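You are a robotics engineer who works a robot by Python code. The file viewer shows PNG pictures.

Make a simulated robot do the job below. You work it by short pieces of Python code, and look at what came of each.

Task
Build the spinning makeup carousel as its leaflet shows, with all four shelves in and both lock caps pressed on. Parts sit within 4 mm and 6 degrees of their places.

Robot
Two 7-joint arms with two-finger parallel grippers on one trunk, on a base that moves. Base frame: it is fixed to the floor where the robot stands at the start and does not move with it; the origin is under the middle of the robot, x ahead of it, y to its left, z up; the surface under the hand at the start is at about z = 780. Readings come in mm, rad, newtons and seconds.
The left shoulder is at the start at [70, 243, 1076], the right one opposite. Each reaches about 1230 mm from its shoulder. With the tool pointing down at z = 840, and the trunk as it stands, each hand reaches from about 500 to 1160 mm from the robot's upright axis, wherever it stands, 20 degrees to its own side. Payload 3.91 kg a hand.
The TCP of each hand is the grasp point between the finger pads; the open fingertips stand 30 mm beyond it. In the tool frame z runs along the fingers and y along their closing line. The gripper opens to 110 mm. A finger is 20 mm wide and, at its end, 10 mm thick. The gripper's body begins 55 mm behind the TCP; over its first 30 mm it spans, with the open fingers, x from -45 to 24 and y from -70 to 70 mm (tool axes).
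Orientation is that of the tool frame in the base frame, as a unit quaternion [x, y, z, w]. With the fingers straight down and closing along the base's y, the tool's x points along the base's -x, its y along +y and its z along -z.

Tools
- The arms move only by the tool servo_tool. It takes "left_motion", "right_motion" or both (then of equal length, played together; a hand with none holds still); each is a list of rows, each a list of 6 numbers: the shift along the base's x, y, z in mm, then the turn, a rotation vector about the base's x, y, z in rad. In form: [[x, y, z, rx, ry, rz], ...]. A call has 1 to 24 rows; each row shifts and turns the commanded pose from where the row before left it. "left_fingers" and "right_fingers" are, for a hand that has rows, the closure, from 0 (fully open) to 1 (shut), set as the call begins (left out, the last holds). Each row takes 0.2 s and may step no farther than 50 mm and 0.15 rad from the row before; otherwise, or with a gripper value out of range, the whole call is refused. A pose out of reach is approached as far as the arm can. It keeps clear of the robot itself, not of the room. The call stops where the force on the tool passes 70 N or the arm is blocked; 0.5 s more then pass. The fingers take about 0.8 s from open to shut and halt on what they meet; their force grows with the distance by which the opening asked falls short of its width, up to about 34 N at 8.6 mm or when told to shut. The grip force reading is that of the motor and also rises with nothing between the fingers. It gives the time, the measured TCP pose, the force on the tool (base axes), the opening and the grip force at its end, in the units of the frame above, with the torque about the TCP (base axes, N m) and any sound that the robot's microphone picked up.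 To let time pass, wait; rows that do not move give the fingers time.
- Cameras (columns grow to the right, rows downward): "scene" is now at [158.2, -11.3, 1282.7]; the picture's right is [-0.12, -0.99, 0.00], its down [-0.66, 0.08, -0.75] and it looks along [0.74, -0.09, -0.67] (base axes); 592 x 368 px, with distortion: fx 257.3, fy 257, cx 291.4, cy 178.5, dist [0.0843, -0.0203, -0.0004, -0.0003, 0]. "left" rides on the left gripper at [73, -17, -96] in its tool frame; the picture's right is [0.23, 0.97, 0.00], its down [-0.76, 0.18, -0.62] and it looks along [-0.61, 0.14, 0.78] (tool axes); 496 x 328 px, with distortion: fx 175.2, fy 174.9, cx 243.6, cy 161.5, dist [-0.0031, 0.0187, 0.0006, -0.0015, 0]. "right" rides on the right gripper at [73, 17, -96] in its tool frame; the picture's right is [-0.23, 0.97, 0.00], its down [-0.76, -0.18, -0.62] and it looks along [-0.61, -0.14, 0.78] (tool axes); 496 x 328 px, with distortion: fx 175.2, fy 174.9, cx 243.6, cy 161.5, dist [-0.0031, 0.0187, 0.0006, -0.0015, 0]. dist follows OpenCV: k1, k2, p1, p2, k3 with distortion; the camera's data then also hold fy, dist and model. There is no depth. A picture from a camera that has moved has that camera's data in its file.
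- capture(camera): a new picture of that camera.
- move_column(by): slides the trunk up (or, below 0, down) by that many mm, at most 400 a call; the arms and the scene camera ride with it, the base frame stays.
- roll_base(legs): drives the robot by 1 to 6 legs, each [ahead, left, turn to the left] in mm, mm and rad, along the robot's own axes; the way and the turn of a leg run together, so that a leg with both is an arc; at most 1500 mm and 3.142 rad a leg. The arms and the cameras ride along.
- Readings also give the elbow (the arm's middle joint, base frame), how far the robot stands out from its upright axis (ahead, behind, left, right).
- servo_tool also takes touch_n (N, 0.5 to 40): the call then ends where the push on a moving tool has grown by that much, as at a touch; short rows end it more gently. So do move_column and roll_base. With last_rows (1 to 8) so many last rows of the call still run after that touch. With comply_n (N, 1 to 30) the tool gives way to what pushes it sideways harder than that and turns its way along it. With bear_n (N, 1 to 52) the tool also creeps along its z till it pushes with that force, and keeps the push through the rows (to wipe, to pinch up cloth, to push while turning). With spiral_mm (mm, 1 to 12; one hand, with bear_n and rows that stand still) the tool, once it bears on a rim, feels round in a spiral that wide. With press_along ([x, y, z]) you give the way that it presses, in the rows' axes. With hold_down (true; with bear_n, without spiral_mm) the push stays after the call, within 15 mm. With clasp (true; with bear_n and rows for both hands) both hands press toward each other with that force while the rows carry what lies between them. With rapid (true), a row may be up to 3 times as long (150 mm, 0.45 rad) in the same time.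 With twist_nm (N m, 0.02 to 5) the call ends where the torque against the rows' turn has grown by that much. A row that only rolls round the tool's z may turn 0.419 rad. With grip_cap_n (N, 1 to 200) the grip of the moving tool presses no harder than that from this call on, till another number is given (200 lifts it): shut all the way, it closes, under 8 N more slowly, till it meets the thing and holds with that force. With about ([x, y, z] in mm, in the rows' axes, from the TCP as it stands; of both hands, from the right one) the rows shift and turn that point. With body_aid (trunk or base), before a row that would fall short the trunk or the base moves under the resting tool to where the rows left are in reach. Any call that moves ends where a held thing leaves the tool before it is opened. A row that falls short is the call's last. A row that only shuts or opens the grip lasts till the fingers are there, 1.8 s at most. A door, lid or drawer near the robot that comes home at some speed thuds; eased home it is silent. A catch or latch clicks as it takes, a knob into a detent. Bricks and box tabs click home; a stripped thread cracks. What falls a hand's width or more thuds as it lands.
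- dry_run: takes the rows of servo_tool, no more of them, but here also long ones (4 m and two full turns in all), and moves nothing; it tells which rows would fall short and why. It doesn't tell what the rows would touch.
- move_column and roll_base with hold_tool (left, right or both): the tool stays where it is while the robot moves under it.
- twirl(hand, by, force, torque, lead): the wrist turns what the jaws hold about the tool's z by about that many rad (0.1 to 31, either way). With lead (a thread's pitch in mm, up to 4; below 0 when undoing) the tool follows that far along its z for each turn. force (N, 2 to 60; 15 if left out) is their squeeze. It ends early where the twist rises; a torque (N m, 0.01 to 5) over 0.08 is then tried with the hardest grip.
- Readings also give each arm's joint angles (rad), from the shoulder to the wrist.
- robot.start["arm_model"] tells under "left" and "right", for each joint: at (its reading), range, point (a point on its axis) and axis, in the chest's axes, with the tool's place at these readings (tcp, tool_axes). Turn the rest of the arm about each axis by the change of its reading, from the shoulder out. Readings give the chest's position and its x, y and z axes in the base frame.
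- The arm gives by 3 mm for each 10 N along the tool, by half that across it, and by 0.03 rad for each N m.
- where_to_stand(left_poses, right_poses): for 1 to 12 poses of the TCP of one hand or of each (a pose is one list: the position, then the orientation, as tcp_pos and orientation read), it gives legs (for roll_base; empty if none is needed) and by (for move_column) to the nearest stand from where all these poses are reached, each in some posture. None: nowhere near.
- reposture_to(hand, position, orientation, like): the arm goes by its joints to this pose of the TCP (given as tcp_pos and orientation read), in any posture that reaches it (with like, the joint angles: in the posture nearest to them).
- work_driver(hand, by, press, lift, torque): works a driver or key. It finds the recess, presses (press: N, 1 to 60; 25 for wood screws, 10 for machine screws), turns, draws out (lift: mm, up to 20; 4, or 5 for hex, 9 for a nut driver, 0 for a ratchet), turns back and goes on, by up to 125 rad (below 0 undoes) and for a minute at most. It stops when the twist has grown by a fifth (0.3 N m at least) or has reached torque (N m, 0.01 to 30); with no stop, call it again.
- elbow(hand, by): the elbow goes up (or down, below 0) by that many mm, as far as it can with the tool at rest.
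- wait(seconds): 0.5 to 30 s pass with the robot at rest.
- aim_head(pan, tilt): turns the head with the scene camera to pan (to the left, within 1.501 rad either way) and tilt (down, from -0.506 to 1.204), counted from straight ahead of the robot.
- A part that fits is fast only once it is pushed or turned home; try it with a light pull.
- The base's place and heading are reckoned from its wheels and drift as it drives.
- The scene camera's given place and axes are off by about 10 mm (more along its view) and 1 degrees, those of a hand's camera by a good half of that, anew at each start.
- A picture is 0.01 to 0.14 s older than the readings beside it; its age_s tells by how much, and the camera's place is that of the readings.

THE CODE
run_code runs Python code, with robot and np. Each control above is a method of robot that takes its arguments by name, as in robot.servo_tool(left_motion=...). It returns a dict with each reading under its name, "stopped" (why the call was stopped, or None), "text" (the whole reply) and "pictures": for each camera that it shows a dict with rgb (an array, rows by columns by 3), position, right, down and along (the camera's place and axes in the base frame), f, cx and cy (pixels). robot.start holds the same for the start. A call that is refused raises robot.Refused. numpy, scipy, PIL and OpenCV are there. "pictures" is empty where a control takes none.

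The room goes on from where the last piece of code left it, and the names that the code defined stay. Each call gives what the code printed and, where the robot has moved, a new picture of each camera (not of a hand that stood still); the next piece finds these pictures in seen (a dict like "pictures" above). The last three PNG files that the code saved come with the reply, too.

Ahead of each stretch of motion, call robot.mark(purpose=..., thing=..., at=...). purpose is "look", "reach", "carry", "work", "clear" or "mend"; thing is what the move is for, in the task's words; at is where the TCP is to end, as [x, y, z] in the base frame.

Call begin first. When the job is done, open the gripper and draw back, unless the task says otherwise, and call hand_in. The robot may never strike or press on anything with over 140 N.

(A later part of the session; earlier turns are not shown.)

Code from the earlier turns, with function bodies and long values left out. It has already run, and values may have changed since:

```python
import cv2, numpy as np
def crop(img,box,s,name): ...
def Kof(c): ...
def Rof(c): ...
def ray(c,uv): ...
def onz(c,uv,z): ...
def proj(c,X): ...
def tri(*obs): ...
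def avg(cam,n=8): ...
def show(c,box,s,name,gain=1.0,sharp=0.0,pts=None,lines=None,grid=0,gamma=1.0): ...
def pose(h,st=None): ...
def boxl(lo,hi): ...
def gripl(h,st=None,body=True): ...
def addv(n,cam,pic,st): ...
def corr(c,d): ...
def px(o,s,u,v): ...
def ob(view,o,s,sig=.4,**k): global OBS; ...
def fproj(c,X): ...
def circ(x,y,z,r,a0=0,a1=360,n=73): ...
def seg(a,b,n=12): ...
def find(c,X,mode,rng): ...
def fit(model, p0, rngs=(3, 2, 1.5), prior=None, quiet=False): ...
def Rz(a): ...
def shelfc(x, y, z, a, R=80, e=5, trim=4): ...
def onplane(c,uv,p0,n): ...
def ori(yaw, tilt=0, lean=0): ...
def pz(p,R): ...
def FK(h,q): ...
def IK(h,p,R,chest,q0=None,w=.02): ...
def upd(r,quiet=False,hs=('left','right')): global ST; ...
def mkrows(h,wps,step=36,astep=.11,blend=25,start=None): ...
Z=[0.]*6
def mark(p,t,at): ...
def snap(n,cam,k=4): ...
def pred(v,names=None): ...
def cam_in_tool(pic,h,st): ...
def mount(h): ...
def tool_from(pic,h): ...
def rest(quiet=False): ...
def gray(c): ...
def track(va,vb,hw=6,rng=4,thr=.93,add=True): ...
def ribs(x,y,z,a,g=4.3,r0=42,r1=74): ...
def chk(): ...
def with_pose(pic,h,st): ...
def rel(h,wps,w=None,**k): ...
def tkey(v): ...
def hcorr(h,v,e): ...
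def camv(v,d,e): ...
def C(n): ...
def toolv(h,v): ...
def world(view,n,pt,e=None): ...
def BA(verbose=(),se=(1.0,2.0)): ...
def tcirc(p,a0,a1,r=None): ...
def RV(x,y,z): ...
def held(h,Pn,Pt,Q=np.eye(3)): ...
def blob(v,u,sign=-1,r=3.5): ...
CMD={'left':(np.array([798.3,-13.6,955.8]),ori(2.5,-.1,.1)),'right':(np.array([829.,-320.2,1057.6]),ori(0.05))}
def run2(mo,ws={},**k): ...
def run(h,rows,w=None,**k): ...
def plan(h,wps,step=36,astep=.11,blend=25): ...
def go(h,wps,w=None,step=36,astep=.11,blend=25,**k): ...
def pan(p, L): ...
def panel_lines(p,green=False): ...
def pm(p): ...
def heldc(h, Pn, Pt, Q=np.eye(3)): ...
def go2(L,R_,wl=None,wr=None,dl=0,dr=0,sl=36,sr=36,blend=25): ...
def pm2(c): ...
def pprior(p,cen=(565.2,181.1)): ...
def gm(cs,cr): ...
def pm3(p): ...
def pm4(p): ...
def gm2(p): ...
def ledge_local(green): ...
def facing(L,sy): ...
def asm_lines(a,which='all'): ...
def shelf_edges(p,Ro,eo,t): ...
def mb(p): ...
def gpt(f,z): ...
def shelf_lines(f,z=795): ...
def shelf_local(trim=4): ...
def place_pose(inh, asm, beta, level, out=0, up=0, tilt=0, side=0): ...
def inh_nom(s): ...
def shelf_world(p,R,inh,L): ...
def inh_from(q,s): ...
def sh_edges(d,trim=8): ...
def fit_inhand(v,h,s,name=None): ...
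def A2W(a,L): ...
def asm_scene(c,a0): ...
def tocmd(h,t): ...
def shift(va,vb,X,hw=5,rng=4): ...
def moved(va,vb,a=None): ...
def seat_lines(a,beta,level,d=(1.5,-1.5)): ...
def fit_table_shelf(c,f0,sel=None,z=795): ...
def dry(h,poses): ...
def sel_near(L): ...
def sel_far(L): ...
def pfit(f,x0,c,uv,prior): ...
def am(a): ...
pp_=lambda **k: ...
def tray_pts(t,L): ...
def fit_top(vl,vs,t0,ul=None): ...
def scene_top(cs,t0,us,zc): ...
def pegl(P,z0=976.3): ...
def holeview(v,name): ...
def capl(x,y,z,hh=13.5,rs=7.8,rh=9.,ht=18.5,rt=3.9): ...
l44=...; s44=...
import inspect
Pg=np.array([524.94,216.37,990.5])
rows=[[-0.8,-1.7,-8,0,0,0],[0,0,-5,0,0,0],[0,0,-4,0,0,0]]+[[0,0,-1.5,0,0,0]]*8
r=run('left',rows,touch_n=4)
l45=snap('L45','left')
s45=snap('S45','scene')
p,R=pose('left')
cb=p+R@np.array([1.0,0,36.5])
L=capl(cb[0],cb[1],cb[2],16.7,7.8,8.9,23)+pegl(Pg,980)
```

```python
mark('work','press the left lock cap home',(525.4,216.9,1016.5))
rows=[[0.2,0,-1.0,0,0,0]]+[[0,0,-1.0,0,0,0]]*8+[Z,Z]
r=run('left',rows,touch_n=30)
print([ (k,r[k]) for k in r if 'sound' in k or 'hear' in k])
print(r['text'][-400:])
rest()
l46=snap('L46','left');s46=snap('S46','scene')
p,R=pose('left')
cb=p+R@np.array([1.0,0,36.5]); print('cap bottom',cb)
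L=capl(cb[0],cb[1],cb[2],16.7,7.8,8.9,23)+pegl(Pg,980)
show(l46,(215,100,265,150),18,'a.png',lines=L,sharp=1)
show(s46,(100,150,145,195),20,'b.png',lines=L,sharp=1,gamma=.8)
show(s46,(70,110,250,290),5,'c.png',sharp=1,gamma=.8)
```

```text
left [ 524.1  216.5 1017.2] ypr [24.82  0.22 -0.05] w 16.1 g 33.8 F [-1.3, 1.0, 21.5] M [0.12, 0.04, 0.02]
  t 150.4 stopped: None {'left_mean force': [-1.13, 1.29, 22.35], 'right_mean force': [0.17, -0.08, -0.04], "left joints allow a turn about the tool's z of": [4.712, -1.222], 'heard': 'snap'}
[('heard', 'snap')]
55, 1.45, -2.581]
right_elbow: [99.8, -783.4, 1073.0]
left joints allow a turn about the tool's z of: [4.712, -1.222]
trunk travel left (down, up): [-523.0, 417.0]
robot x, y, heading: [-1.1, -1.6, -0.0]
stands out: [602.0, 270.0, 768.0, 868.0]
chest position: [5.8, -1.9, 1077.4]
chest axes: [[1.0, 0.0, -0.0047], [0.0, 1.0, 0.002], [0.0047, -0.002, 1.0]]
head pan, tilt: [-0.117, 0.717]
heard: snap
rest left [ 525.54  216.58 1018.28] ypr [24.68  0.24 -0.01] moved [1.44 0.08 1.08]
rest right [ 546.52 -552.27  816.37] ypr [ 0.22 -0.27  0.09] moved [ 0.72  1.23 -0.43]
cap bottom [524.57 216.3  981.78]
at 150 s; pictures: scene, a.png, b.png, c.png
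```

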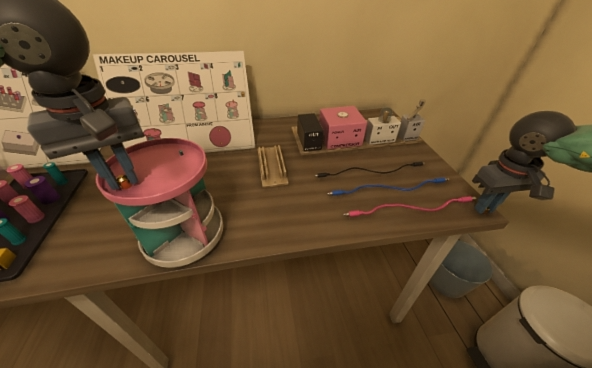

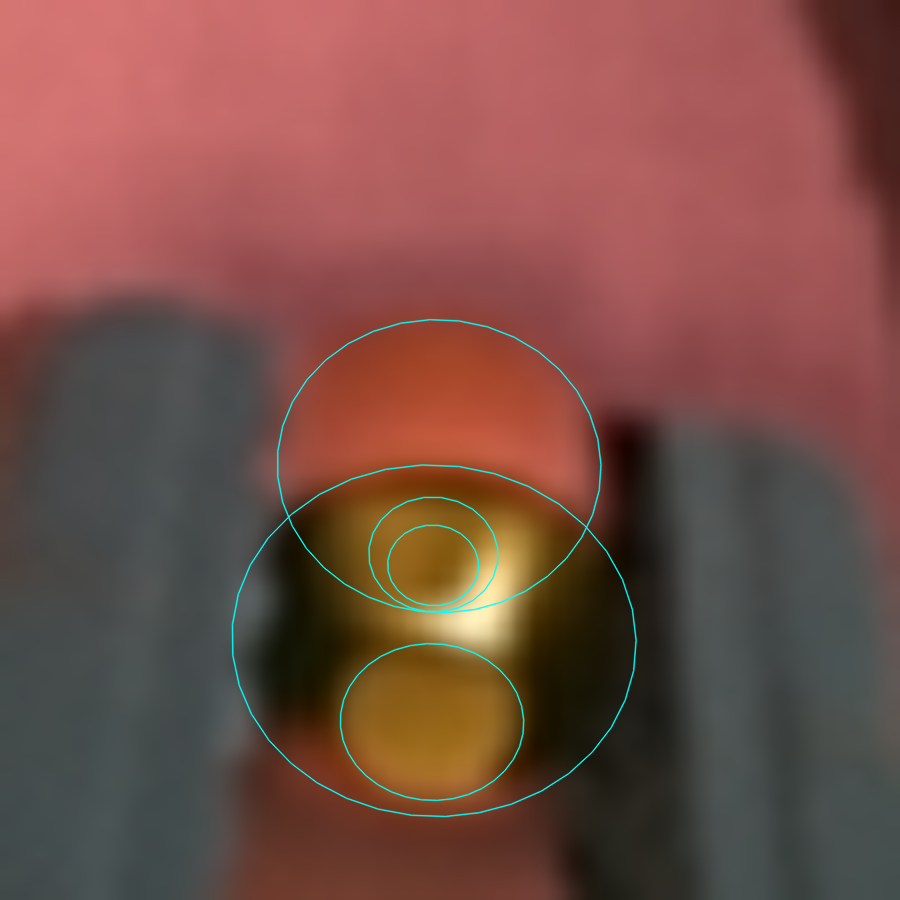

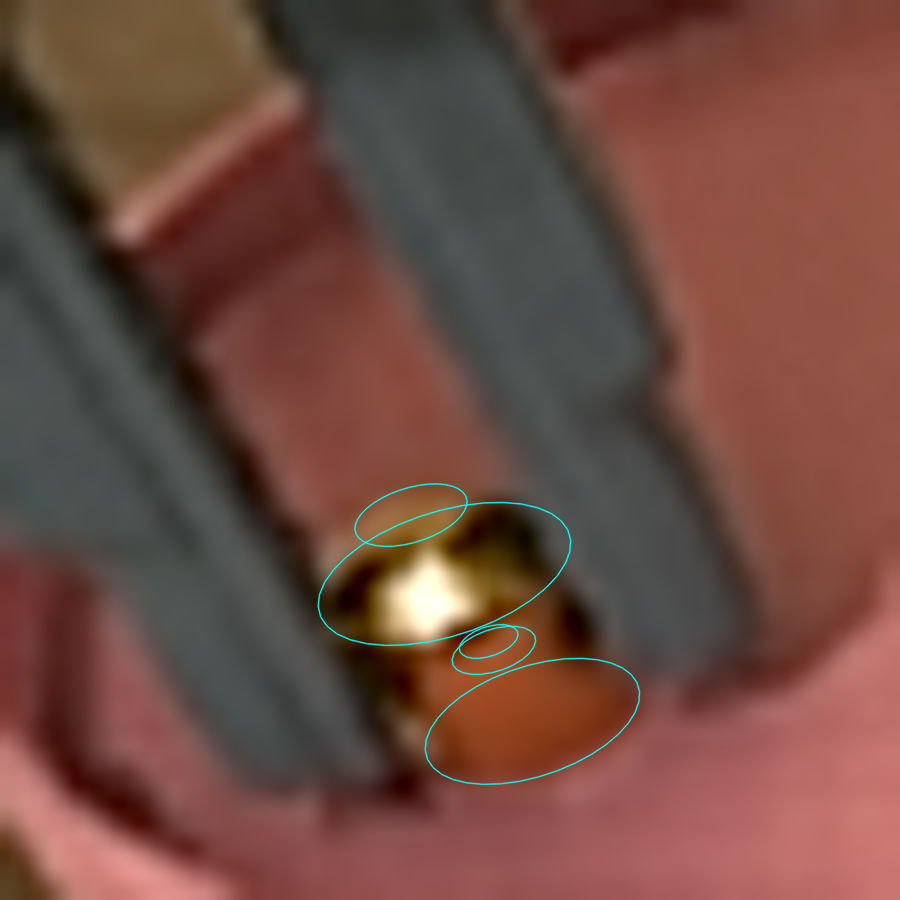

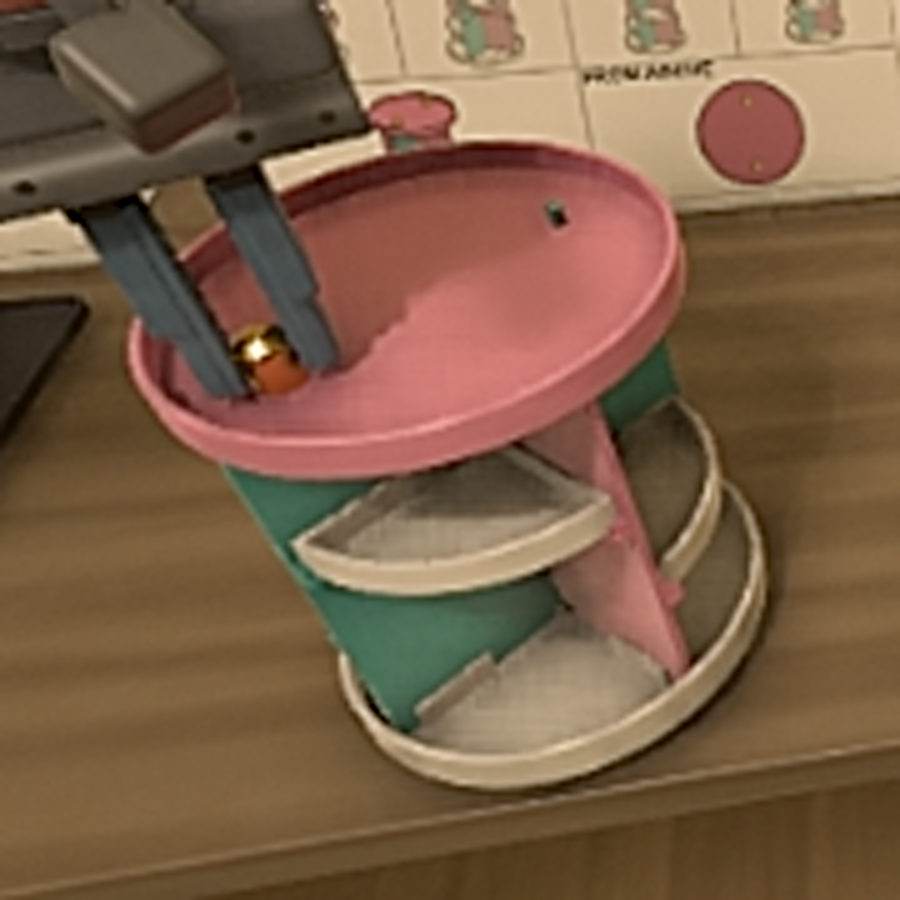

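```python
mark('work','light pull on the left lock cap',(525.4,216.7,1020))
rows=[[0,0,3.5,0,0,0],[0,0,3.5,0,0,0],[0,0,2,0,0,0],[0,0,1.3,0,0,0],Z,Z,Z]
r=run('left',rows)
rest()
l47=snap('L47','left');s47=snap('S47','scene')
p,R=pose('left')
cb=p+R@np.array([1.0,0,36.5]); print('cap bottom',cb)
L=capl(cb[0],cb[1],cb[2],16.7,7.8,8.9,23)+pegl(Pg,980)
show(l47,(215,100,265,150),18,'a.png',lines=L,sharp=1)
show(s47,(100,150,145,195),20,'b.png',lines=L,sharp=1,gamma=.8)
show(s47,(70,110,250,290),5,'c.png',sharp=1,gamma=.8)
```

```text
left [ 524.4  217.3 1019.2] ypr [24.82  0.47  0.01] w 16.1 g 34.1 F [1.0, 0.1, -3.0] M [0.12, 0.07, 0.0]
  t 151.9 stopped: None {'left_mean force': [0.39, 0.08, -3.33], 'right_mean force': [0.1, -0.21, -0.47], "left joints allow a turn about the tool's z of": [4.712, -1.222]}
rest left [ 525.02  217.13 1018.81] ypr [24.64  0.4   0.08] moved [ 0.62 -0.17 -0.39]
rest right [ 546.81 -552.08  816.76] ypr [ 0.22 -0.28  0.09] moved [ 0.61  1.22 -0.54]
cap bottom [523.95 216.92 982.32]
at 152 s; pictures: scene, a.png, b.png, c.png
```

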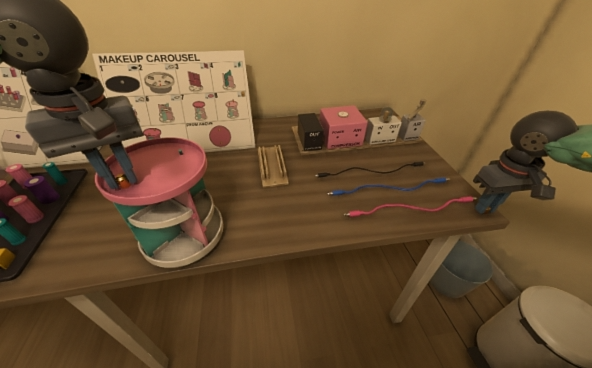

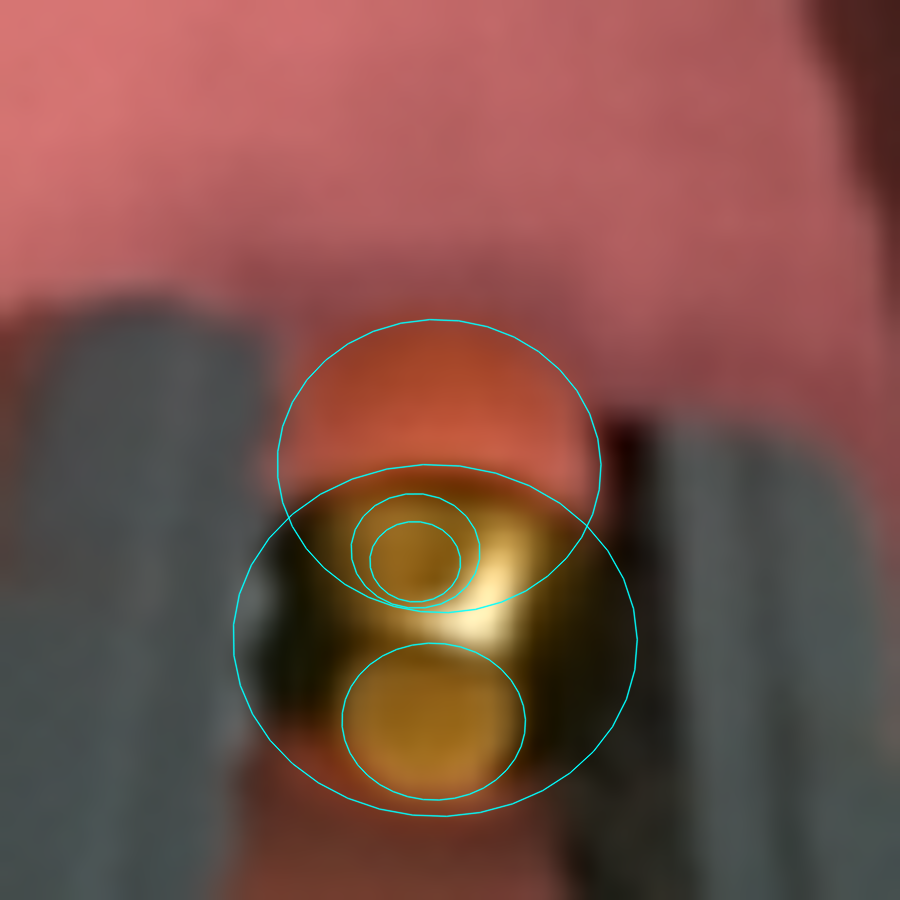

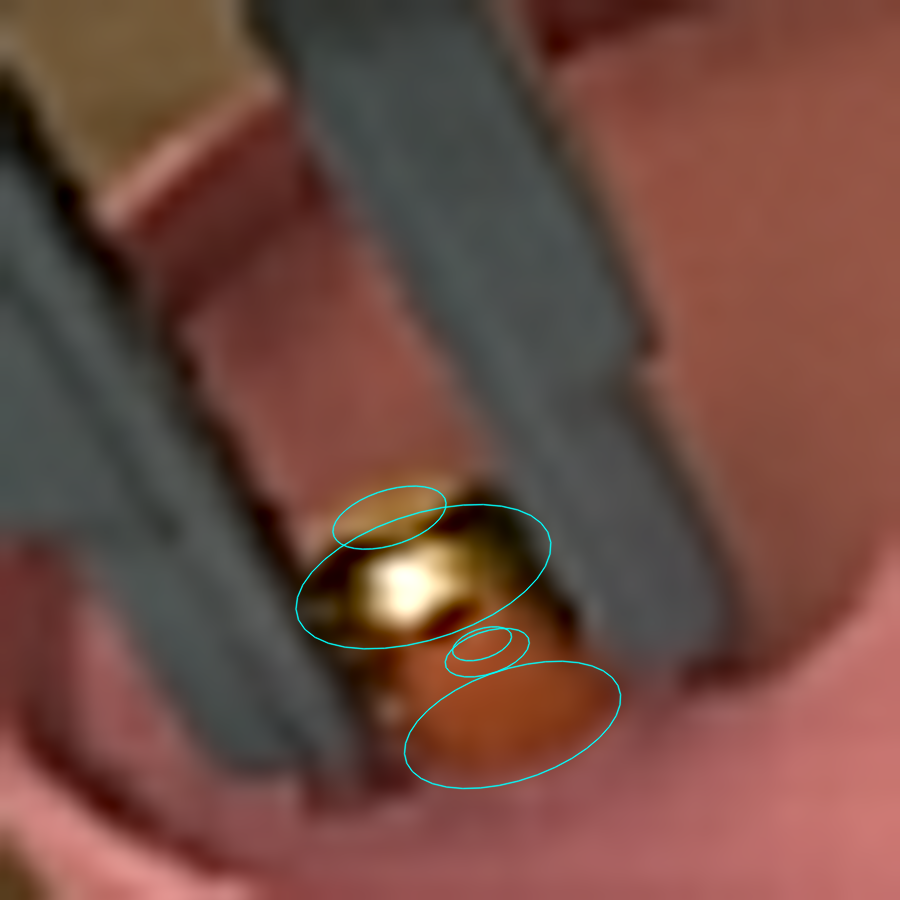

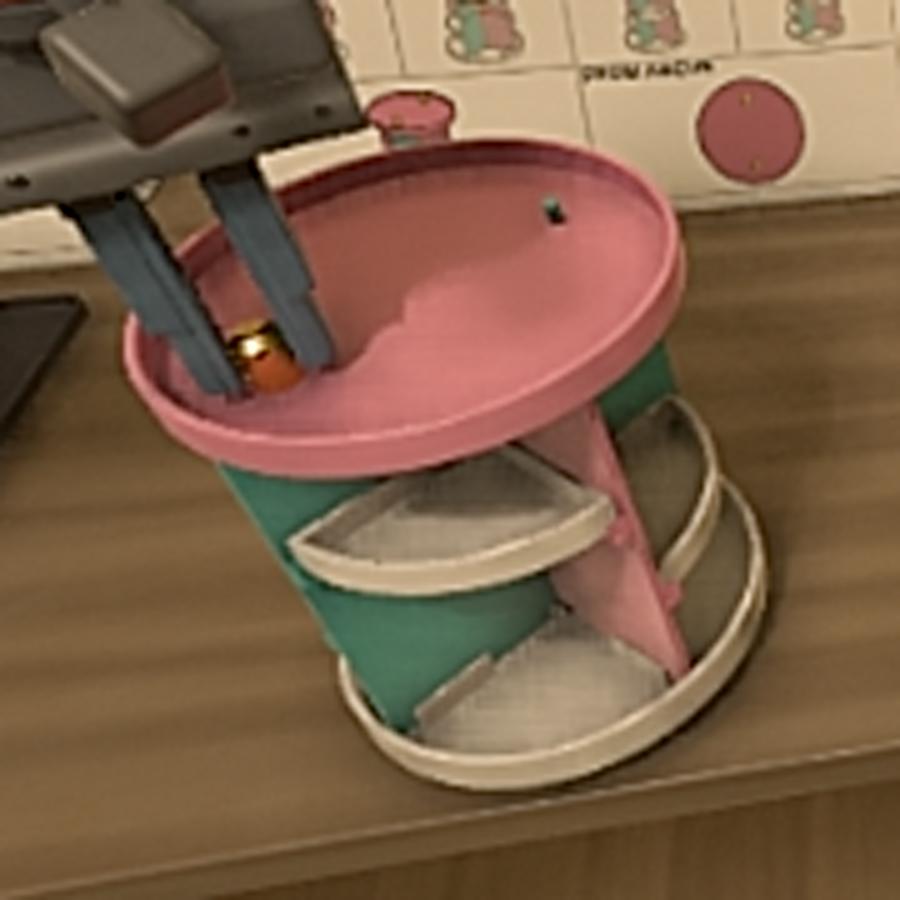

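```python
Pr=onz(l47,blob(l47,(122,148),4)[:2],990.8) if False else np.array([606.6,143.9,990.8])
Rr=ori(20)
tR=tocmd('right',(np.array([Pr[0],Pr[1],1048.0])-Rr@np.array([0.4,0,0]),Rr))
pr,Rc=CMD['right']; pl,Rl=CMD['left']
print(pl,pr,tR[0])
Lw=[pl+[0,0,55],(np.array([530,420,1080.]),Rl)]
Rw=[pr+[0,0,60],(np.array([580,-220,1035.]),ori(10)),(np.array([600,20,1066.]),tR[1]),(tR[0]+[0,0,16],tR[1]),tR]
rl=plan('left',Lw); rr=plan('right',Rw,44)
print(len(rl),len(rr))
print(robot.dry_run(left_motion=rl)['text'][:200]); print(robot.dry_run(right_motion=rr[:24])['text'][:200])
print(np.round(pr+np.cumsum(np.array(rr)[:,:3],0),0))
```

```text
[ 525.43  216.91 1019.89] [ 547.43 -551.83  814.26] [ 607.59  144.28 1045.5 ]
9 21
every row is in reach
every row is in reach
[[ 547. -552.  831.]
 [ 548. -550.  863.]
 [ 550. -523.  888.]
 [ 554. -485.  906.]
 [ 558. -448.  925.]
 [ 561. -410.  943.]
 [ 565. -373.  961.]
 [ 569. -335.  979.]
 [ 572. -297.  998.]
 [ 576. -260. 1016.]
 [ 580. -222. 1032.]
 [ 583. -181. 1040.]
 [ 587. -139. 1045.]
 [ 590.  -98. 1051.]
 [ 594.  -57. 1056.]
 [ 597.  -15. 1061.]
 [ 600.   26. 1065.]
 [ 603.   68. 1064.]
 [ 606.  110. 1063.]
 [ 607.  142. 1060.]
 [ 608.  144. 1045.]]
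at 152 s; pictures: scene
```

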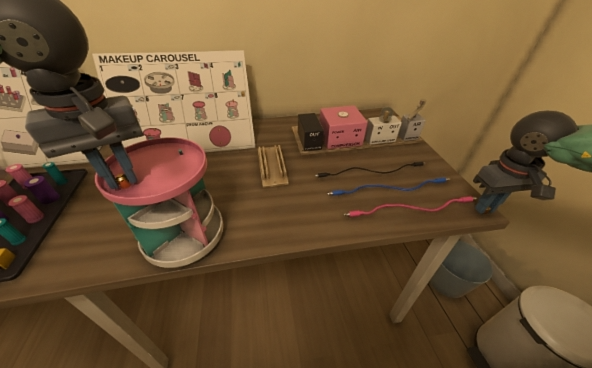

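```python
mark('clear','left lock cap',(530,420,1080))
r=run('left',[[0,0,-0.9,0,0,0],Z],w=25)
assert r['left_gripper_width']>21, r['left_gripper_width']
pl,Rl=CMD['left']
r=go('left',[pl+[0,0,58],(np.array([530,420,1080.]),Rl)],blend=20)
assert not r['stopped']
mark('carry','right lock cap onto its peg',(607,144,1019))
r=go('right',Rw,step=44)
rest()
r48=snap('R48','right');s48=snap('S48','scene')
p,R=pose('right')
cb=p+R@np.array([0.4,0,36.5]); print('cap bottom',cb)
L=capl(cb[0],cb[1],cb[2],16.7,7.8,8.9,23)+pegl(Pr,980)
u=proj(r48,cb[None])[0]; v=proj(s48,cb[None])[0]; print(u,v)
bR=(int(u[0])-25,int(u[1])-25,int(u[0])+25,int(u[1])+25); bS=(int(v[0])-20,int(v[1])-20,int(v[0])+25,int(v[1])+25); print(bR,bS)
show(r48,bR,18,'a.png',lines=L,sharp=1)
show(s48,bS,20,'b.png',lines=L,sharp=1,gamma=.8)
show(s48,(70,110,250,290),5,'c.png',sharp=1,gamma=.8)
```

```text
left [ 524.9  216.  1019.4] ypr [24.71 -0.04  0.36] w 24.7 g 0.0 F [0.3, 0.0, -1.0] M [-0.02, 0.0, 0.0]
  t 152.7 stopped: None {"left joints allow a turn about the tool's z of": [4.712, -1.222]}
left [ 530.1  420.8 1080.5] ypr [24.6  -0.15  0.38] w 24.7 g 0.0 F [-0.3, -0.6, -0.5] M [-0.01, 0.03, 0.0]
  t 154.9 stopped: None {"left joints allow a turn about the tool's z of": [4.189, -1.571]}
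right [ 605.1  139.8 1046.8] ypr [19.81 -0.13 -0.09] w 16.1 g 34.0 F [-0.7, -0.4, -0.4] M [-0.03, 0.02, 0.0]
  t 160.1 stopped: None {"right joints allow a turn about the tool's z of": [5.76, -1.047]}
rest left [ 530.23  421.49 1079.96] ypr [24.66 -0.04  0.34] moved [ 1.23 -0.51  1.86]
rest right [ 606.03  140.25 1048.28] ypr [19.93 -0.26 -0.08] moved [0.93 0.45 1.48]
cap bottom [ 605.76  139.98 1011.78]
[243.9 133.4] [180.88 140.89]
(218, 108, 268, 158) (160, 120, 205, 165)
at 160 s; pictures: scene, right, left, a.png, b.png, c.png
```

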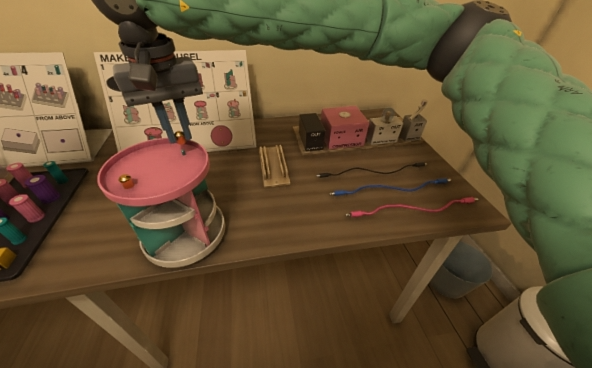

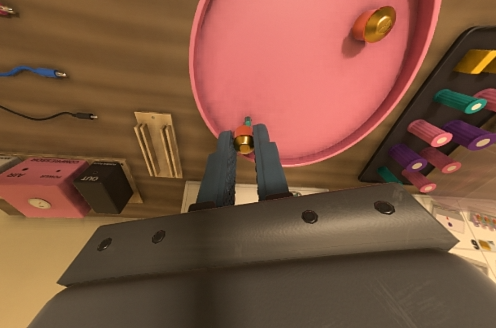

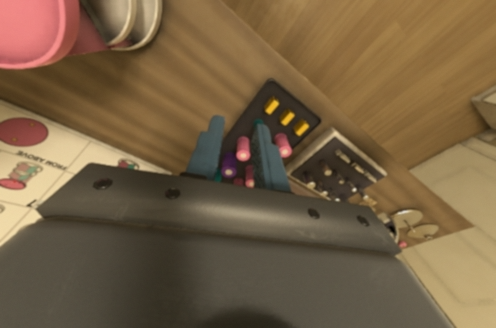

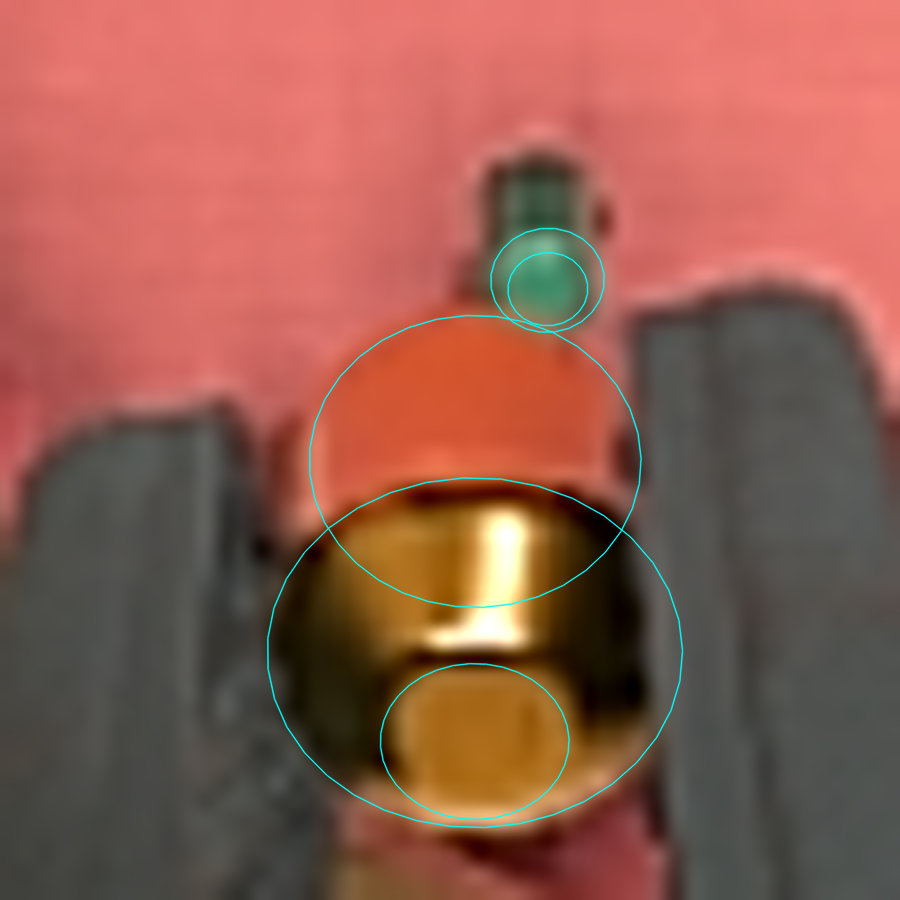

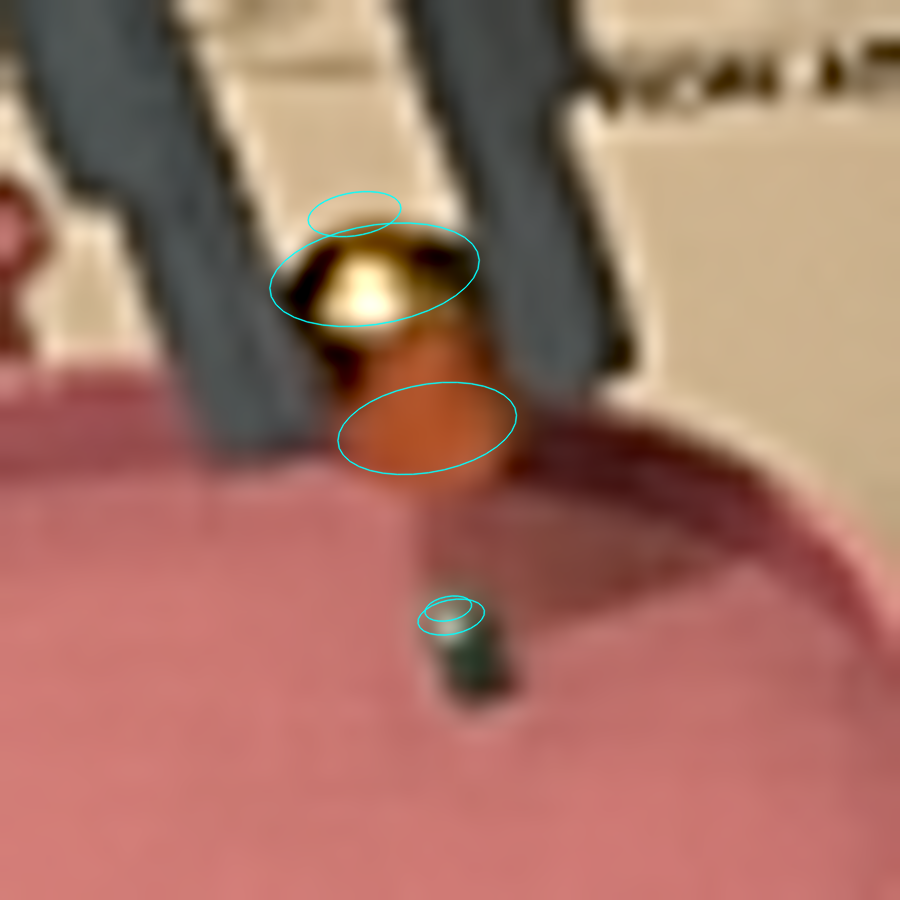

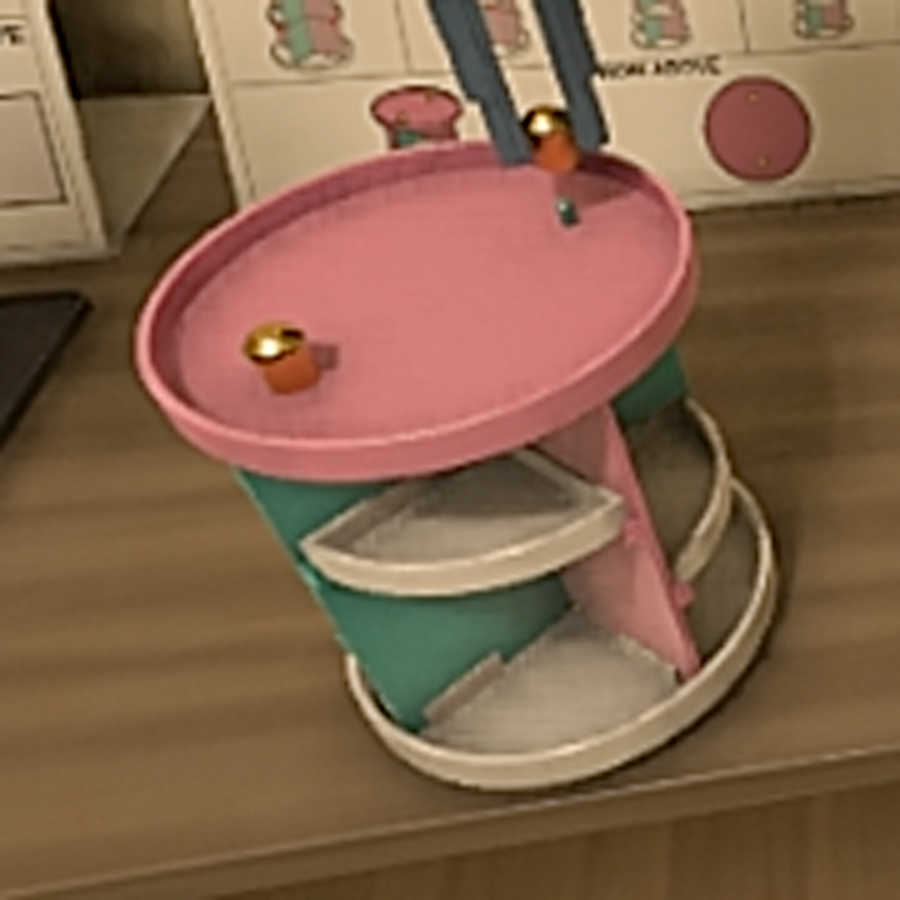

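```python
uv=px((218,108),18,544,284)
for z in (989.5,990.5,991.5): print(onz(r48,uv,z), onz(r48,uv,z)-cb)
print(onz(r48,px((218,108),18,478,738),cb[2]+23)-cb)
print(onz(s48,px((160,120),20,448,621),990.5), onz(s48,px((160,120),20,378,292),cb[2]+16.7))
```

```text
[606.97 143.8  989.5 ] [  1.21   3.82 -22.28]
[606.48 143.71 990.5 ] [  0.72   3.74 -21.28]
[606.   143.63 991.5 ] [  0.24   3.65 -20.28]
[-0.24  0.13 23.  ]
[604.83 143.67 990.5 ] [ 602.51  139.13 1028.48]
at 160 s; pictures: none, as the robot has not moved
```

```python
mark('carry','right lock cap onto its peg',(607,144,1019))
rows=[[1.0,3.7,-8,0,0,0],[0,0,-5,0,0,0],[0,0,-4,0,0,0]]+[[0,0,-1.5,0,0,0]]*10
r=run('right',rows,touch_n=4)
rest()
r49=snap('R49','right');s49=snap('S49','scene')
p,R=pose('right')
cb=p+R@np.array([0.4,0,36.5]); print('cap bottom',cb)
L=capl(cb[0],cb[1],cb[2],16.7,7.8,8.9,23)+pegl(Pr,980)
show(r49,bR,18,'a.png',lines=L,sharp=1)
show(s49,bS,20,'b.png',lines=L,sharp=1,gamma=.8)
```

```text
right [ 607.3  144.1 1025.6] ypr [19.81 -0.23  0.04] w 16.1 g 33.6 F [-0.4, 0.0, -0.4] M [-0.02, 0.02, 0.03]
  t 162.3 stopped: stopped in row 8 (right hand): the force on the tool changed by as much as was asked; the commanded pose now lies on the row's line, as far along as the tool got {"right joints allow a turn about the tool's z of": [5.76, -1.047], 'stopped in row 8 (right hand)': "the force on the tool changed by as much as was asked; the commanded pose now lies on the row's line, as far along as the tool got"}
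rest left [ 530.24  421.66 1079.95] ypr [24.65 -0.06  0.34] moved [0. 0. 0.]
rest right [ 608.13  146.35 1025.29] ypr [20.03 -0.28 -0.08] moved [0. 0. 0.]
cap bottom [607.86 146.06 988.79]
at 162 s; pictures: scene, right, a.png, b.png
```

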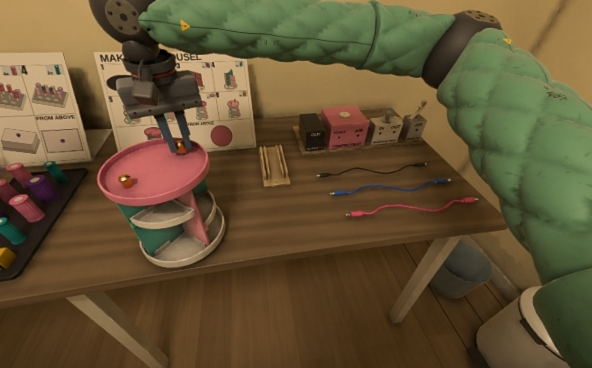

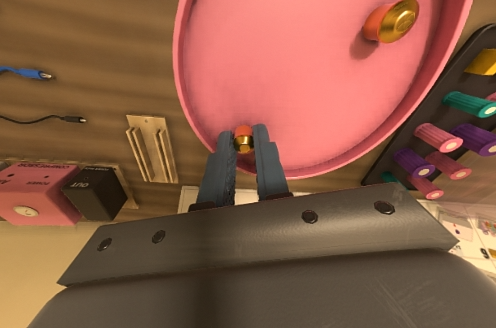

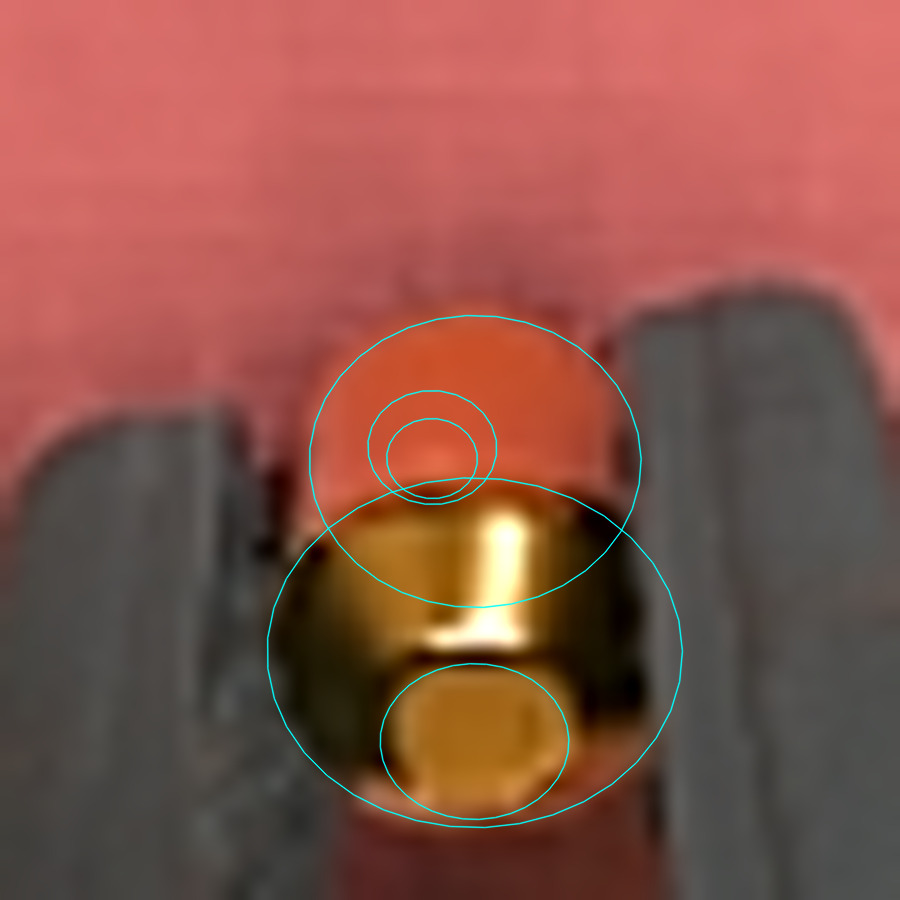

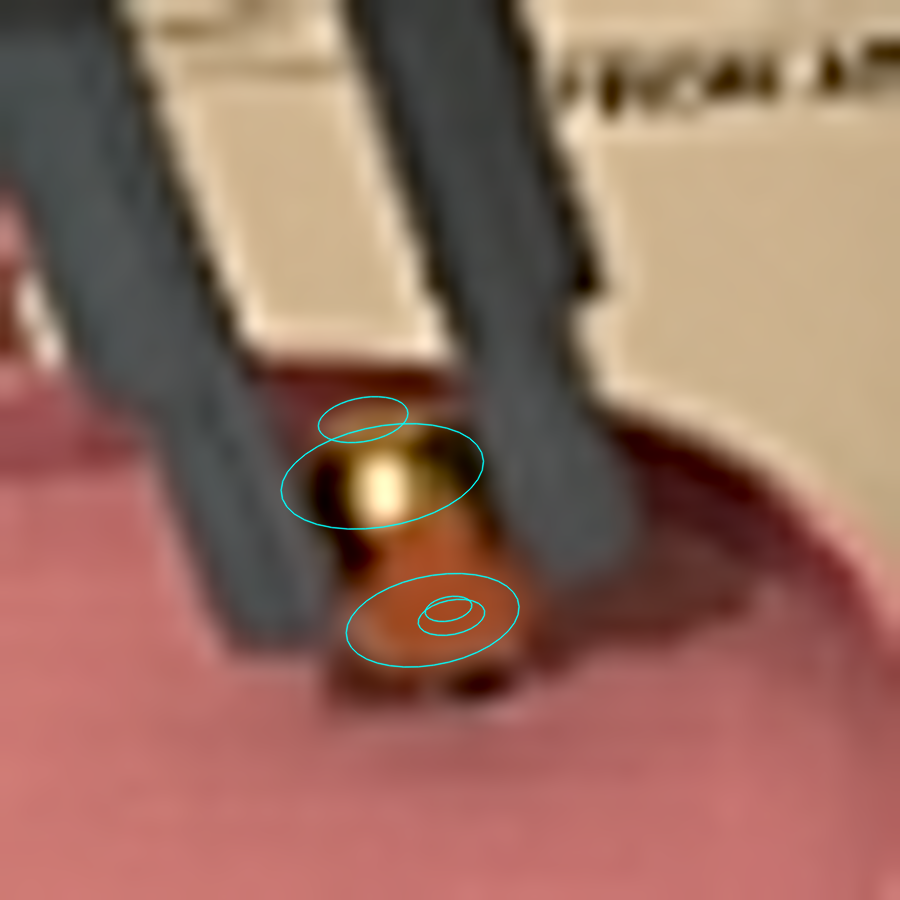

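```python
try: print(moved('R48','R49'))
except Exception as e: print('err',e)
show(r48,(335,0,415,60),12,'a.png',sharp=.5)
show(r49,(350,0,430,60),12,'b.png',sharp=.5)
show(s49,bS,20,'c.png',sharp=1,gamma=.7)
```

```text
pegR [0.6, 4.0, 0.02]; gR [3.8, -4.0, 0.46]; pN [3.4, -4.0, 0.98]; gL [-2.2, -4.0, 0.99]; pfoot [-3.4, 0.8, 0.89]; gfoot [3.2, 4.0, 0.57]; 
None
at 162 s; pictures: a.png, b.png, c.png
```

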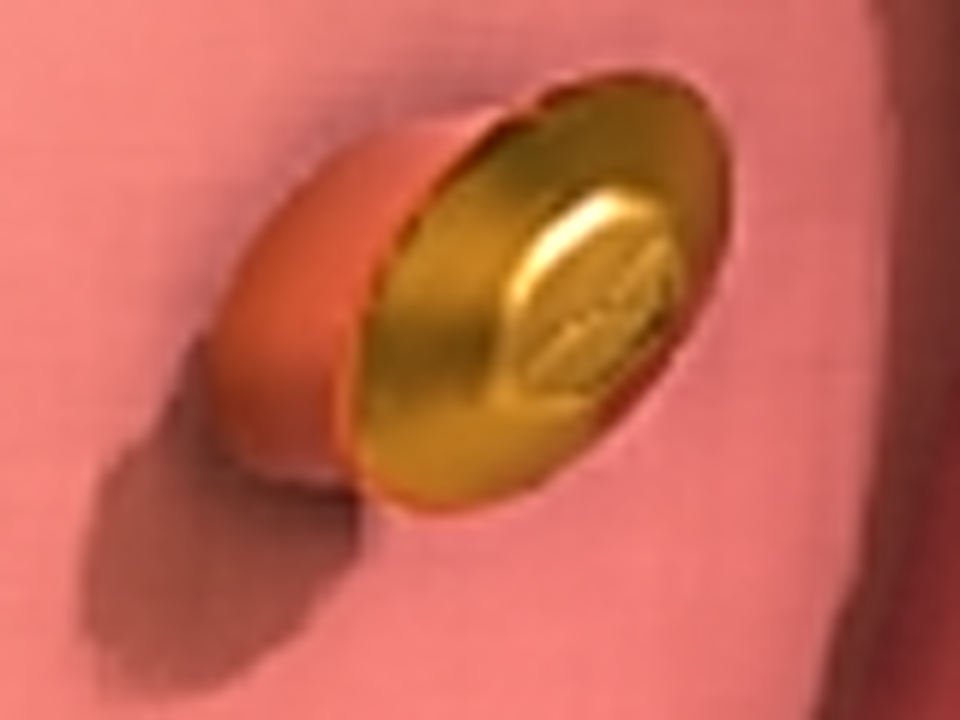

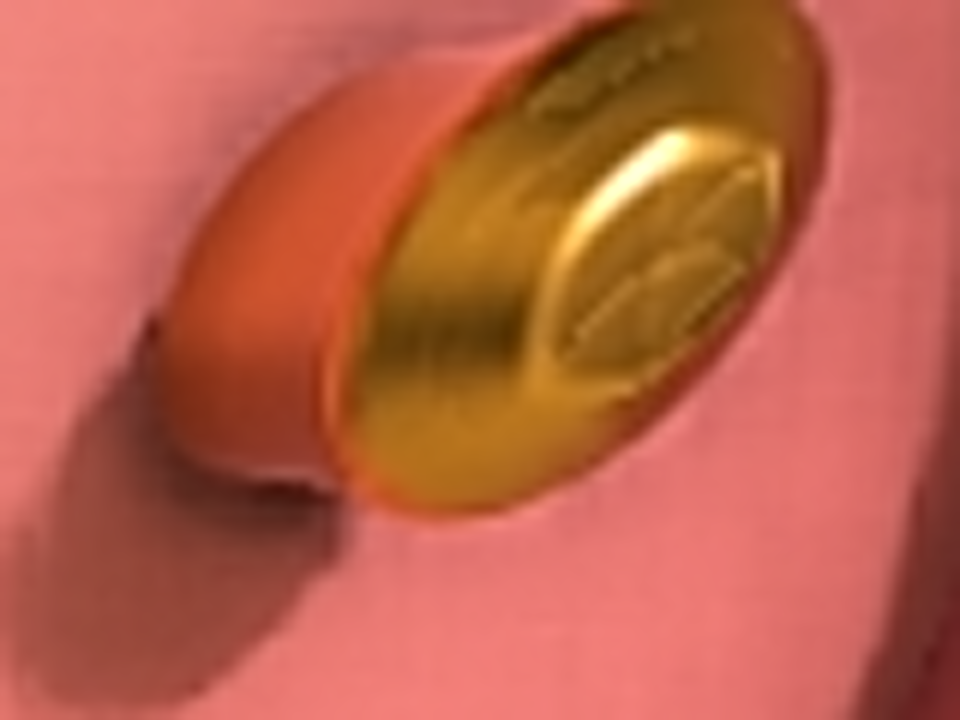

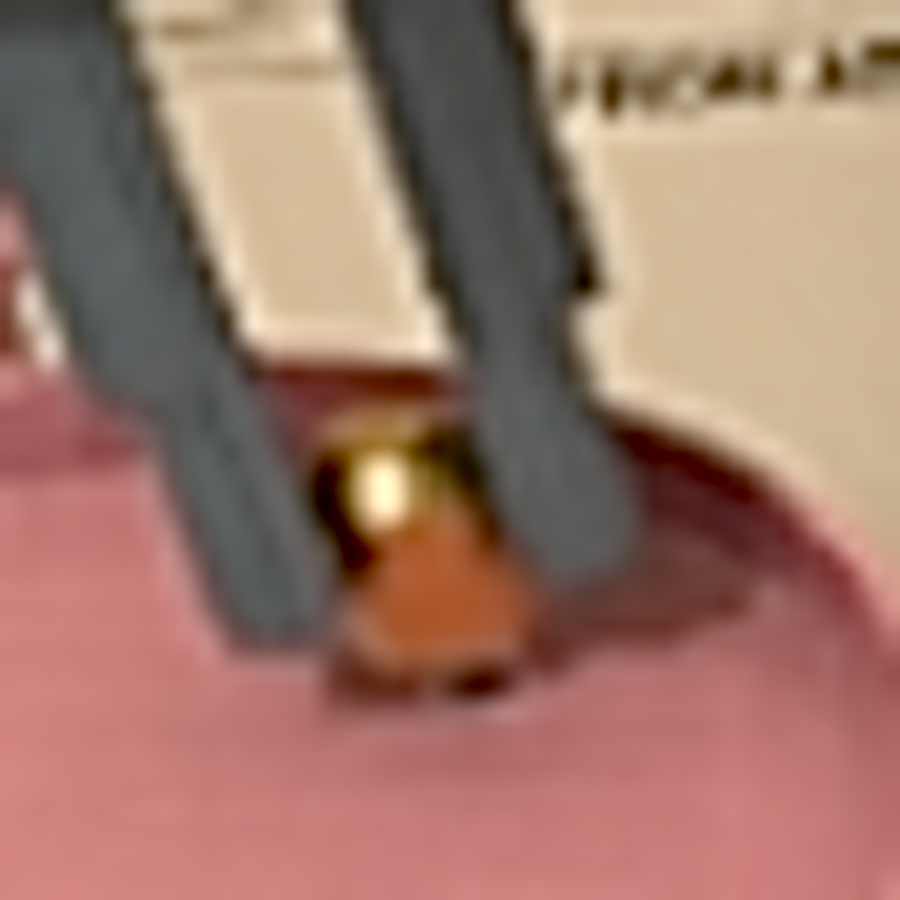

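```python
from scipy.optimize import least_squares
from scipy.ndimage import map_coordinates
def edge_circle(c,C0,r0,z,chan,rng=4,n=120,sign=-1,thr=8):
    img=c['f32'] if 'f32' in c else c['rgb'].astype(np.float32)
    g=chan(img); out=[]
    for a in np.linspace(0,2*np.pi,n,endpoint=False):
        rs=np.arange(r0-rng,r0+rng,.05)
        P=np.c_[C0[0]+rs*np.cos(a),C0[1]+rs*np.sin(a),np.full(len(rs),z)]
        if ((P-c['position'])@Rof(c).T)[:,2].min()<10: continue
        uv=proj(c,P)
        if uv.min()<2 or uv[:,0].max()>img.shape[1]-3 or uv[:,1].max()>img.shape[0]-3: continue
        s=map_coordinates(g,[uv[:,1],uv[:,0]],order=3)
        d=sign*np.gradient(s)/np.linalg.norm(np.gradient(uv,axis=0),axis=1)
        i=d.argmax()
        if d[i]>thr and 3<i<len(rs)-4: out.append(uv[i])
    return np.array(out)
def cfit(c,uv,z,C0,r0):
    P=np.array([onz(c,u,z) for u in uv])
    s=least_squares(lambda q:np.linalg.norm(P[:,:2]-q[:2],axis=1)-q[2],[C0[0],C0[1],r0],loss='cauchy',f_scale=.2)
    return s.x,np.median(np.abs(s.fun)),len(P)
E={}
for n,c in (('48',r48),('49',r49)):
    uv=edge_circle(c,(565.6,180.3),87.5,993,lambda i:i[...,0],rng=4)
    print(n,'rim',cfit(c,uv,993,(565.6,180.3),87))
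    uc=edge_circle(c,onz(c,px((335,0),12,545,295) if n=='48' else px((350,0),12,580,245),998),9,998,lambda i:i[...,2],rng=2,n=60,sign=1,thr=10)
    print(n,'cap',cfit(c,uc,998,(525,216.5),9))
    E[n]=(uv,uc)
    show(c,(160,0,480,200),3,'a.png' if n=='48' else 'b.png',pts=np.r_[uv,uc])
```

```text
48 rim (array([565.73, 180.24,  87.74]), np.float64(0.09203750305196223), 70)
48 cap (array([524.83, 217.51,   8.85]), np.float64(0.10868338729954008), 50)
49 rim (array([566.43, 181.09,  86.85]), np.float64(0.0845397159002701), 68)
49 cap (array([526.02, 218.34,   8.87]), np.float64(0.10958389519991929), 42)
at 162 s; pictures: a.png, b.png
```

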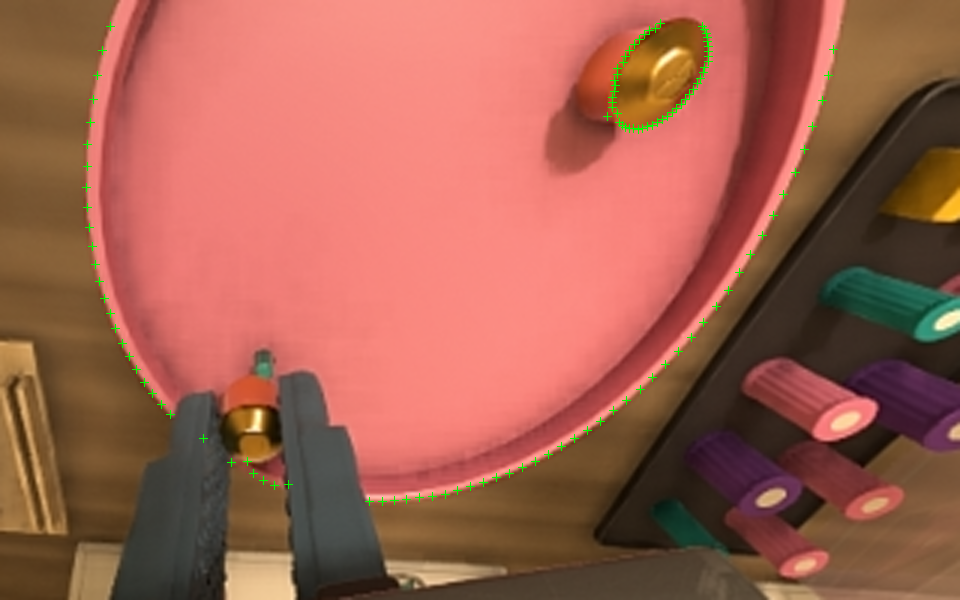

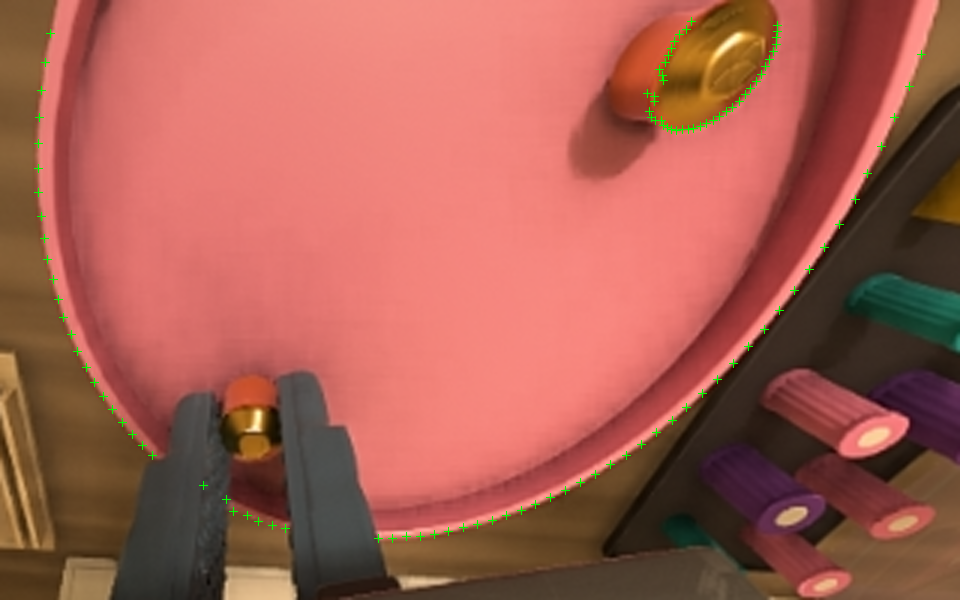

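```python
rows=[[-0.5,-1.2,0,0,0,0]]+[[0,0,-1.5,0,0,0]]*7
r=run('right',rows,touch_n=5)
rest()
r50=snap('R50','right');s50=snap('S50','scene')
p,R=pose('right')
cb=p+R@np.array([0.4,0,36.5]); print('cap bottom',cb)
uv=edge_circle(r50,(565.6,180.3),87.5,993,lambda i:i[...,0],rng=4);print(cfit(r50,uv,993,(565.6,180.3),87))
L=capl(cb[0],cb[1],cb[2],16.7,7.8,8.9,23)+pegl(Pr,980)
show(r50,bR,18,'a.png',lines=L,sharp=1)
show(s50,bS,20,'b.png',lines=L,sharp=1,gamma=.8)
```

```text
right [ 605.6  144.  1019.3] ypr [19.81 -0.13 -0.09] w 16.1 g 34.3 F [0.3, 0.5, 1.8] M [0.03, 0.02, 0.0]
  t 164.4 stopped: stopped in row 8 (right hand): the force on the tool changed by as much as was asked; the commanded pose now lies on the row's line, as far along as the tool got {"right joints allow a turn about the tool's z of": [5.76, -1.047], 'stopped in row 8 (right hand)': "the force on the tool changed by as much as was asked; the commanded pose now lies on the row's line, as far along as the tool got"}
rest left [ 530.33  421.76 1079.85] ypr [24.65 -0.06  0.34] moved [0. 0. 0.]
rest right [ 609.43  144.81 1019.8 ] ypr [19.98 -0.24 -0.03] moved [0. 0. 0.]
cap bottom [609.12 144.53 983.3 ]
(array([568.3 , 179.75,  87.26]), np.float64(0.08583830069274256), 63)
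at 164 s; pictures: scene, right, a.png, b.png
```

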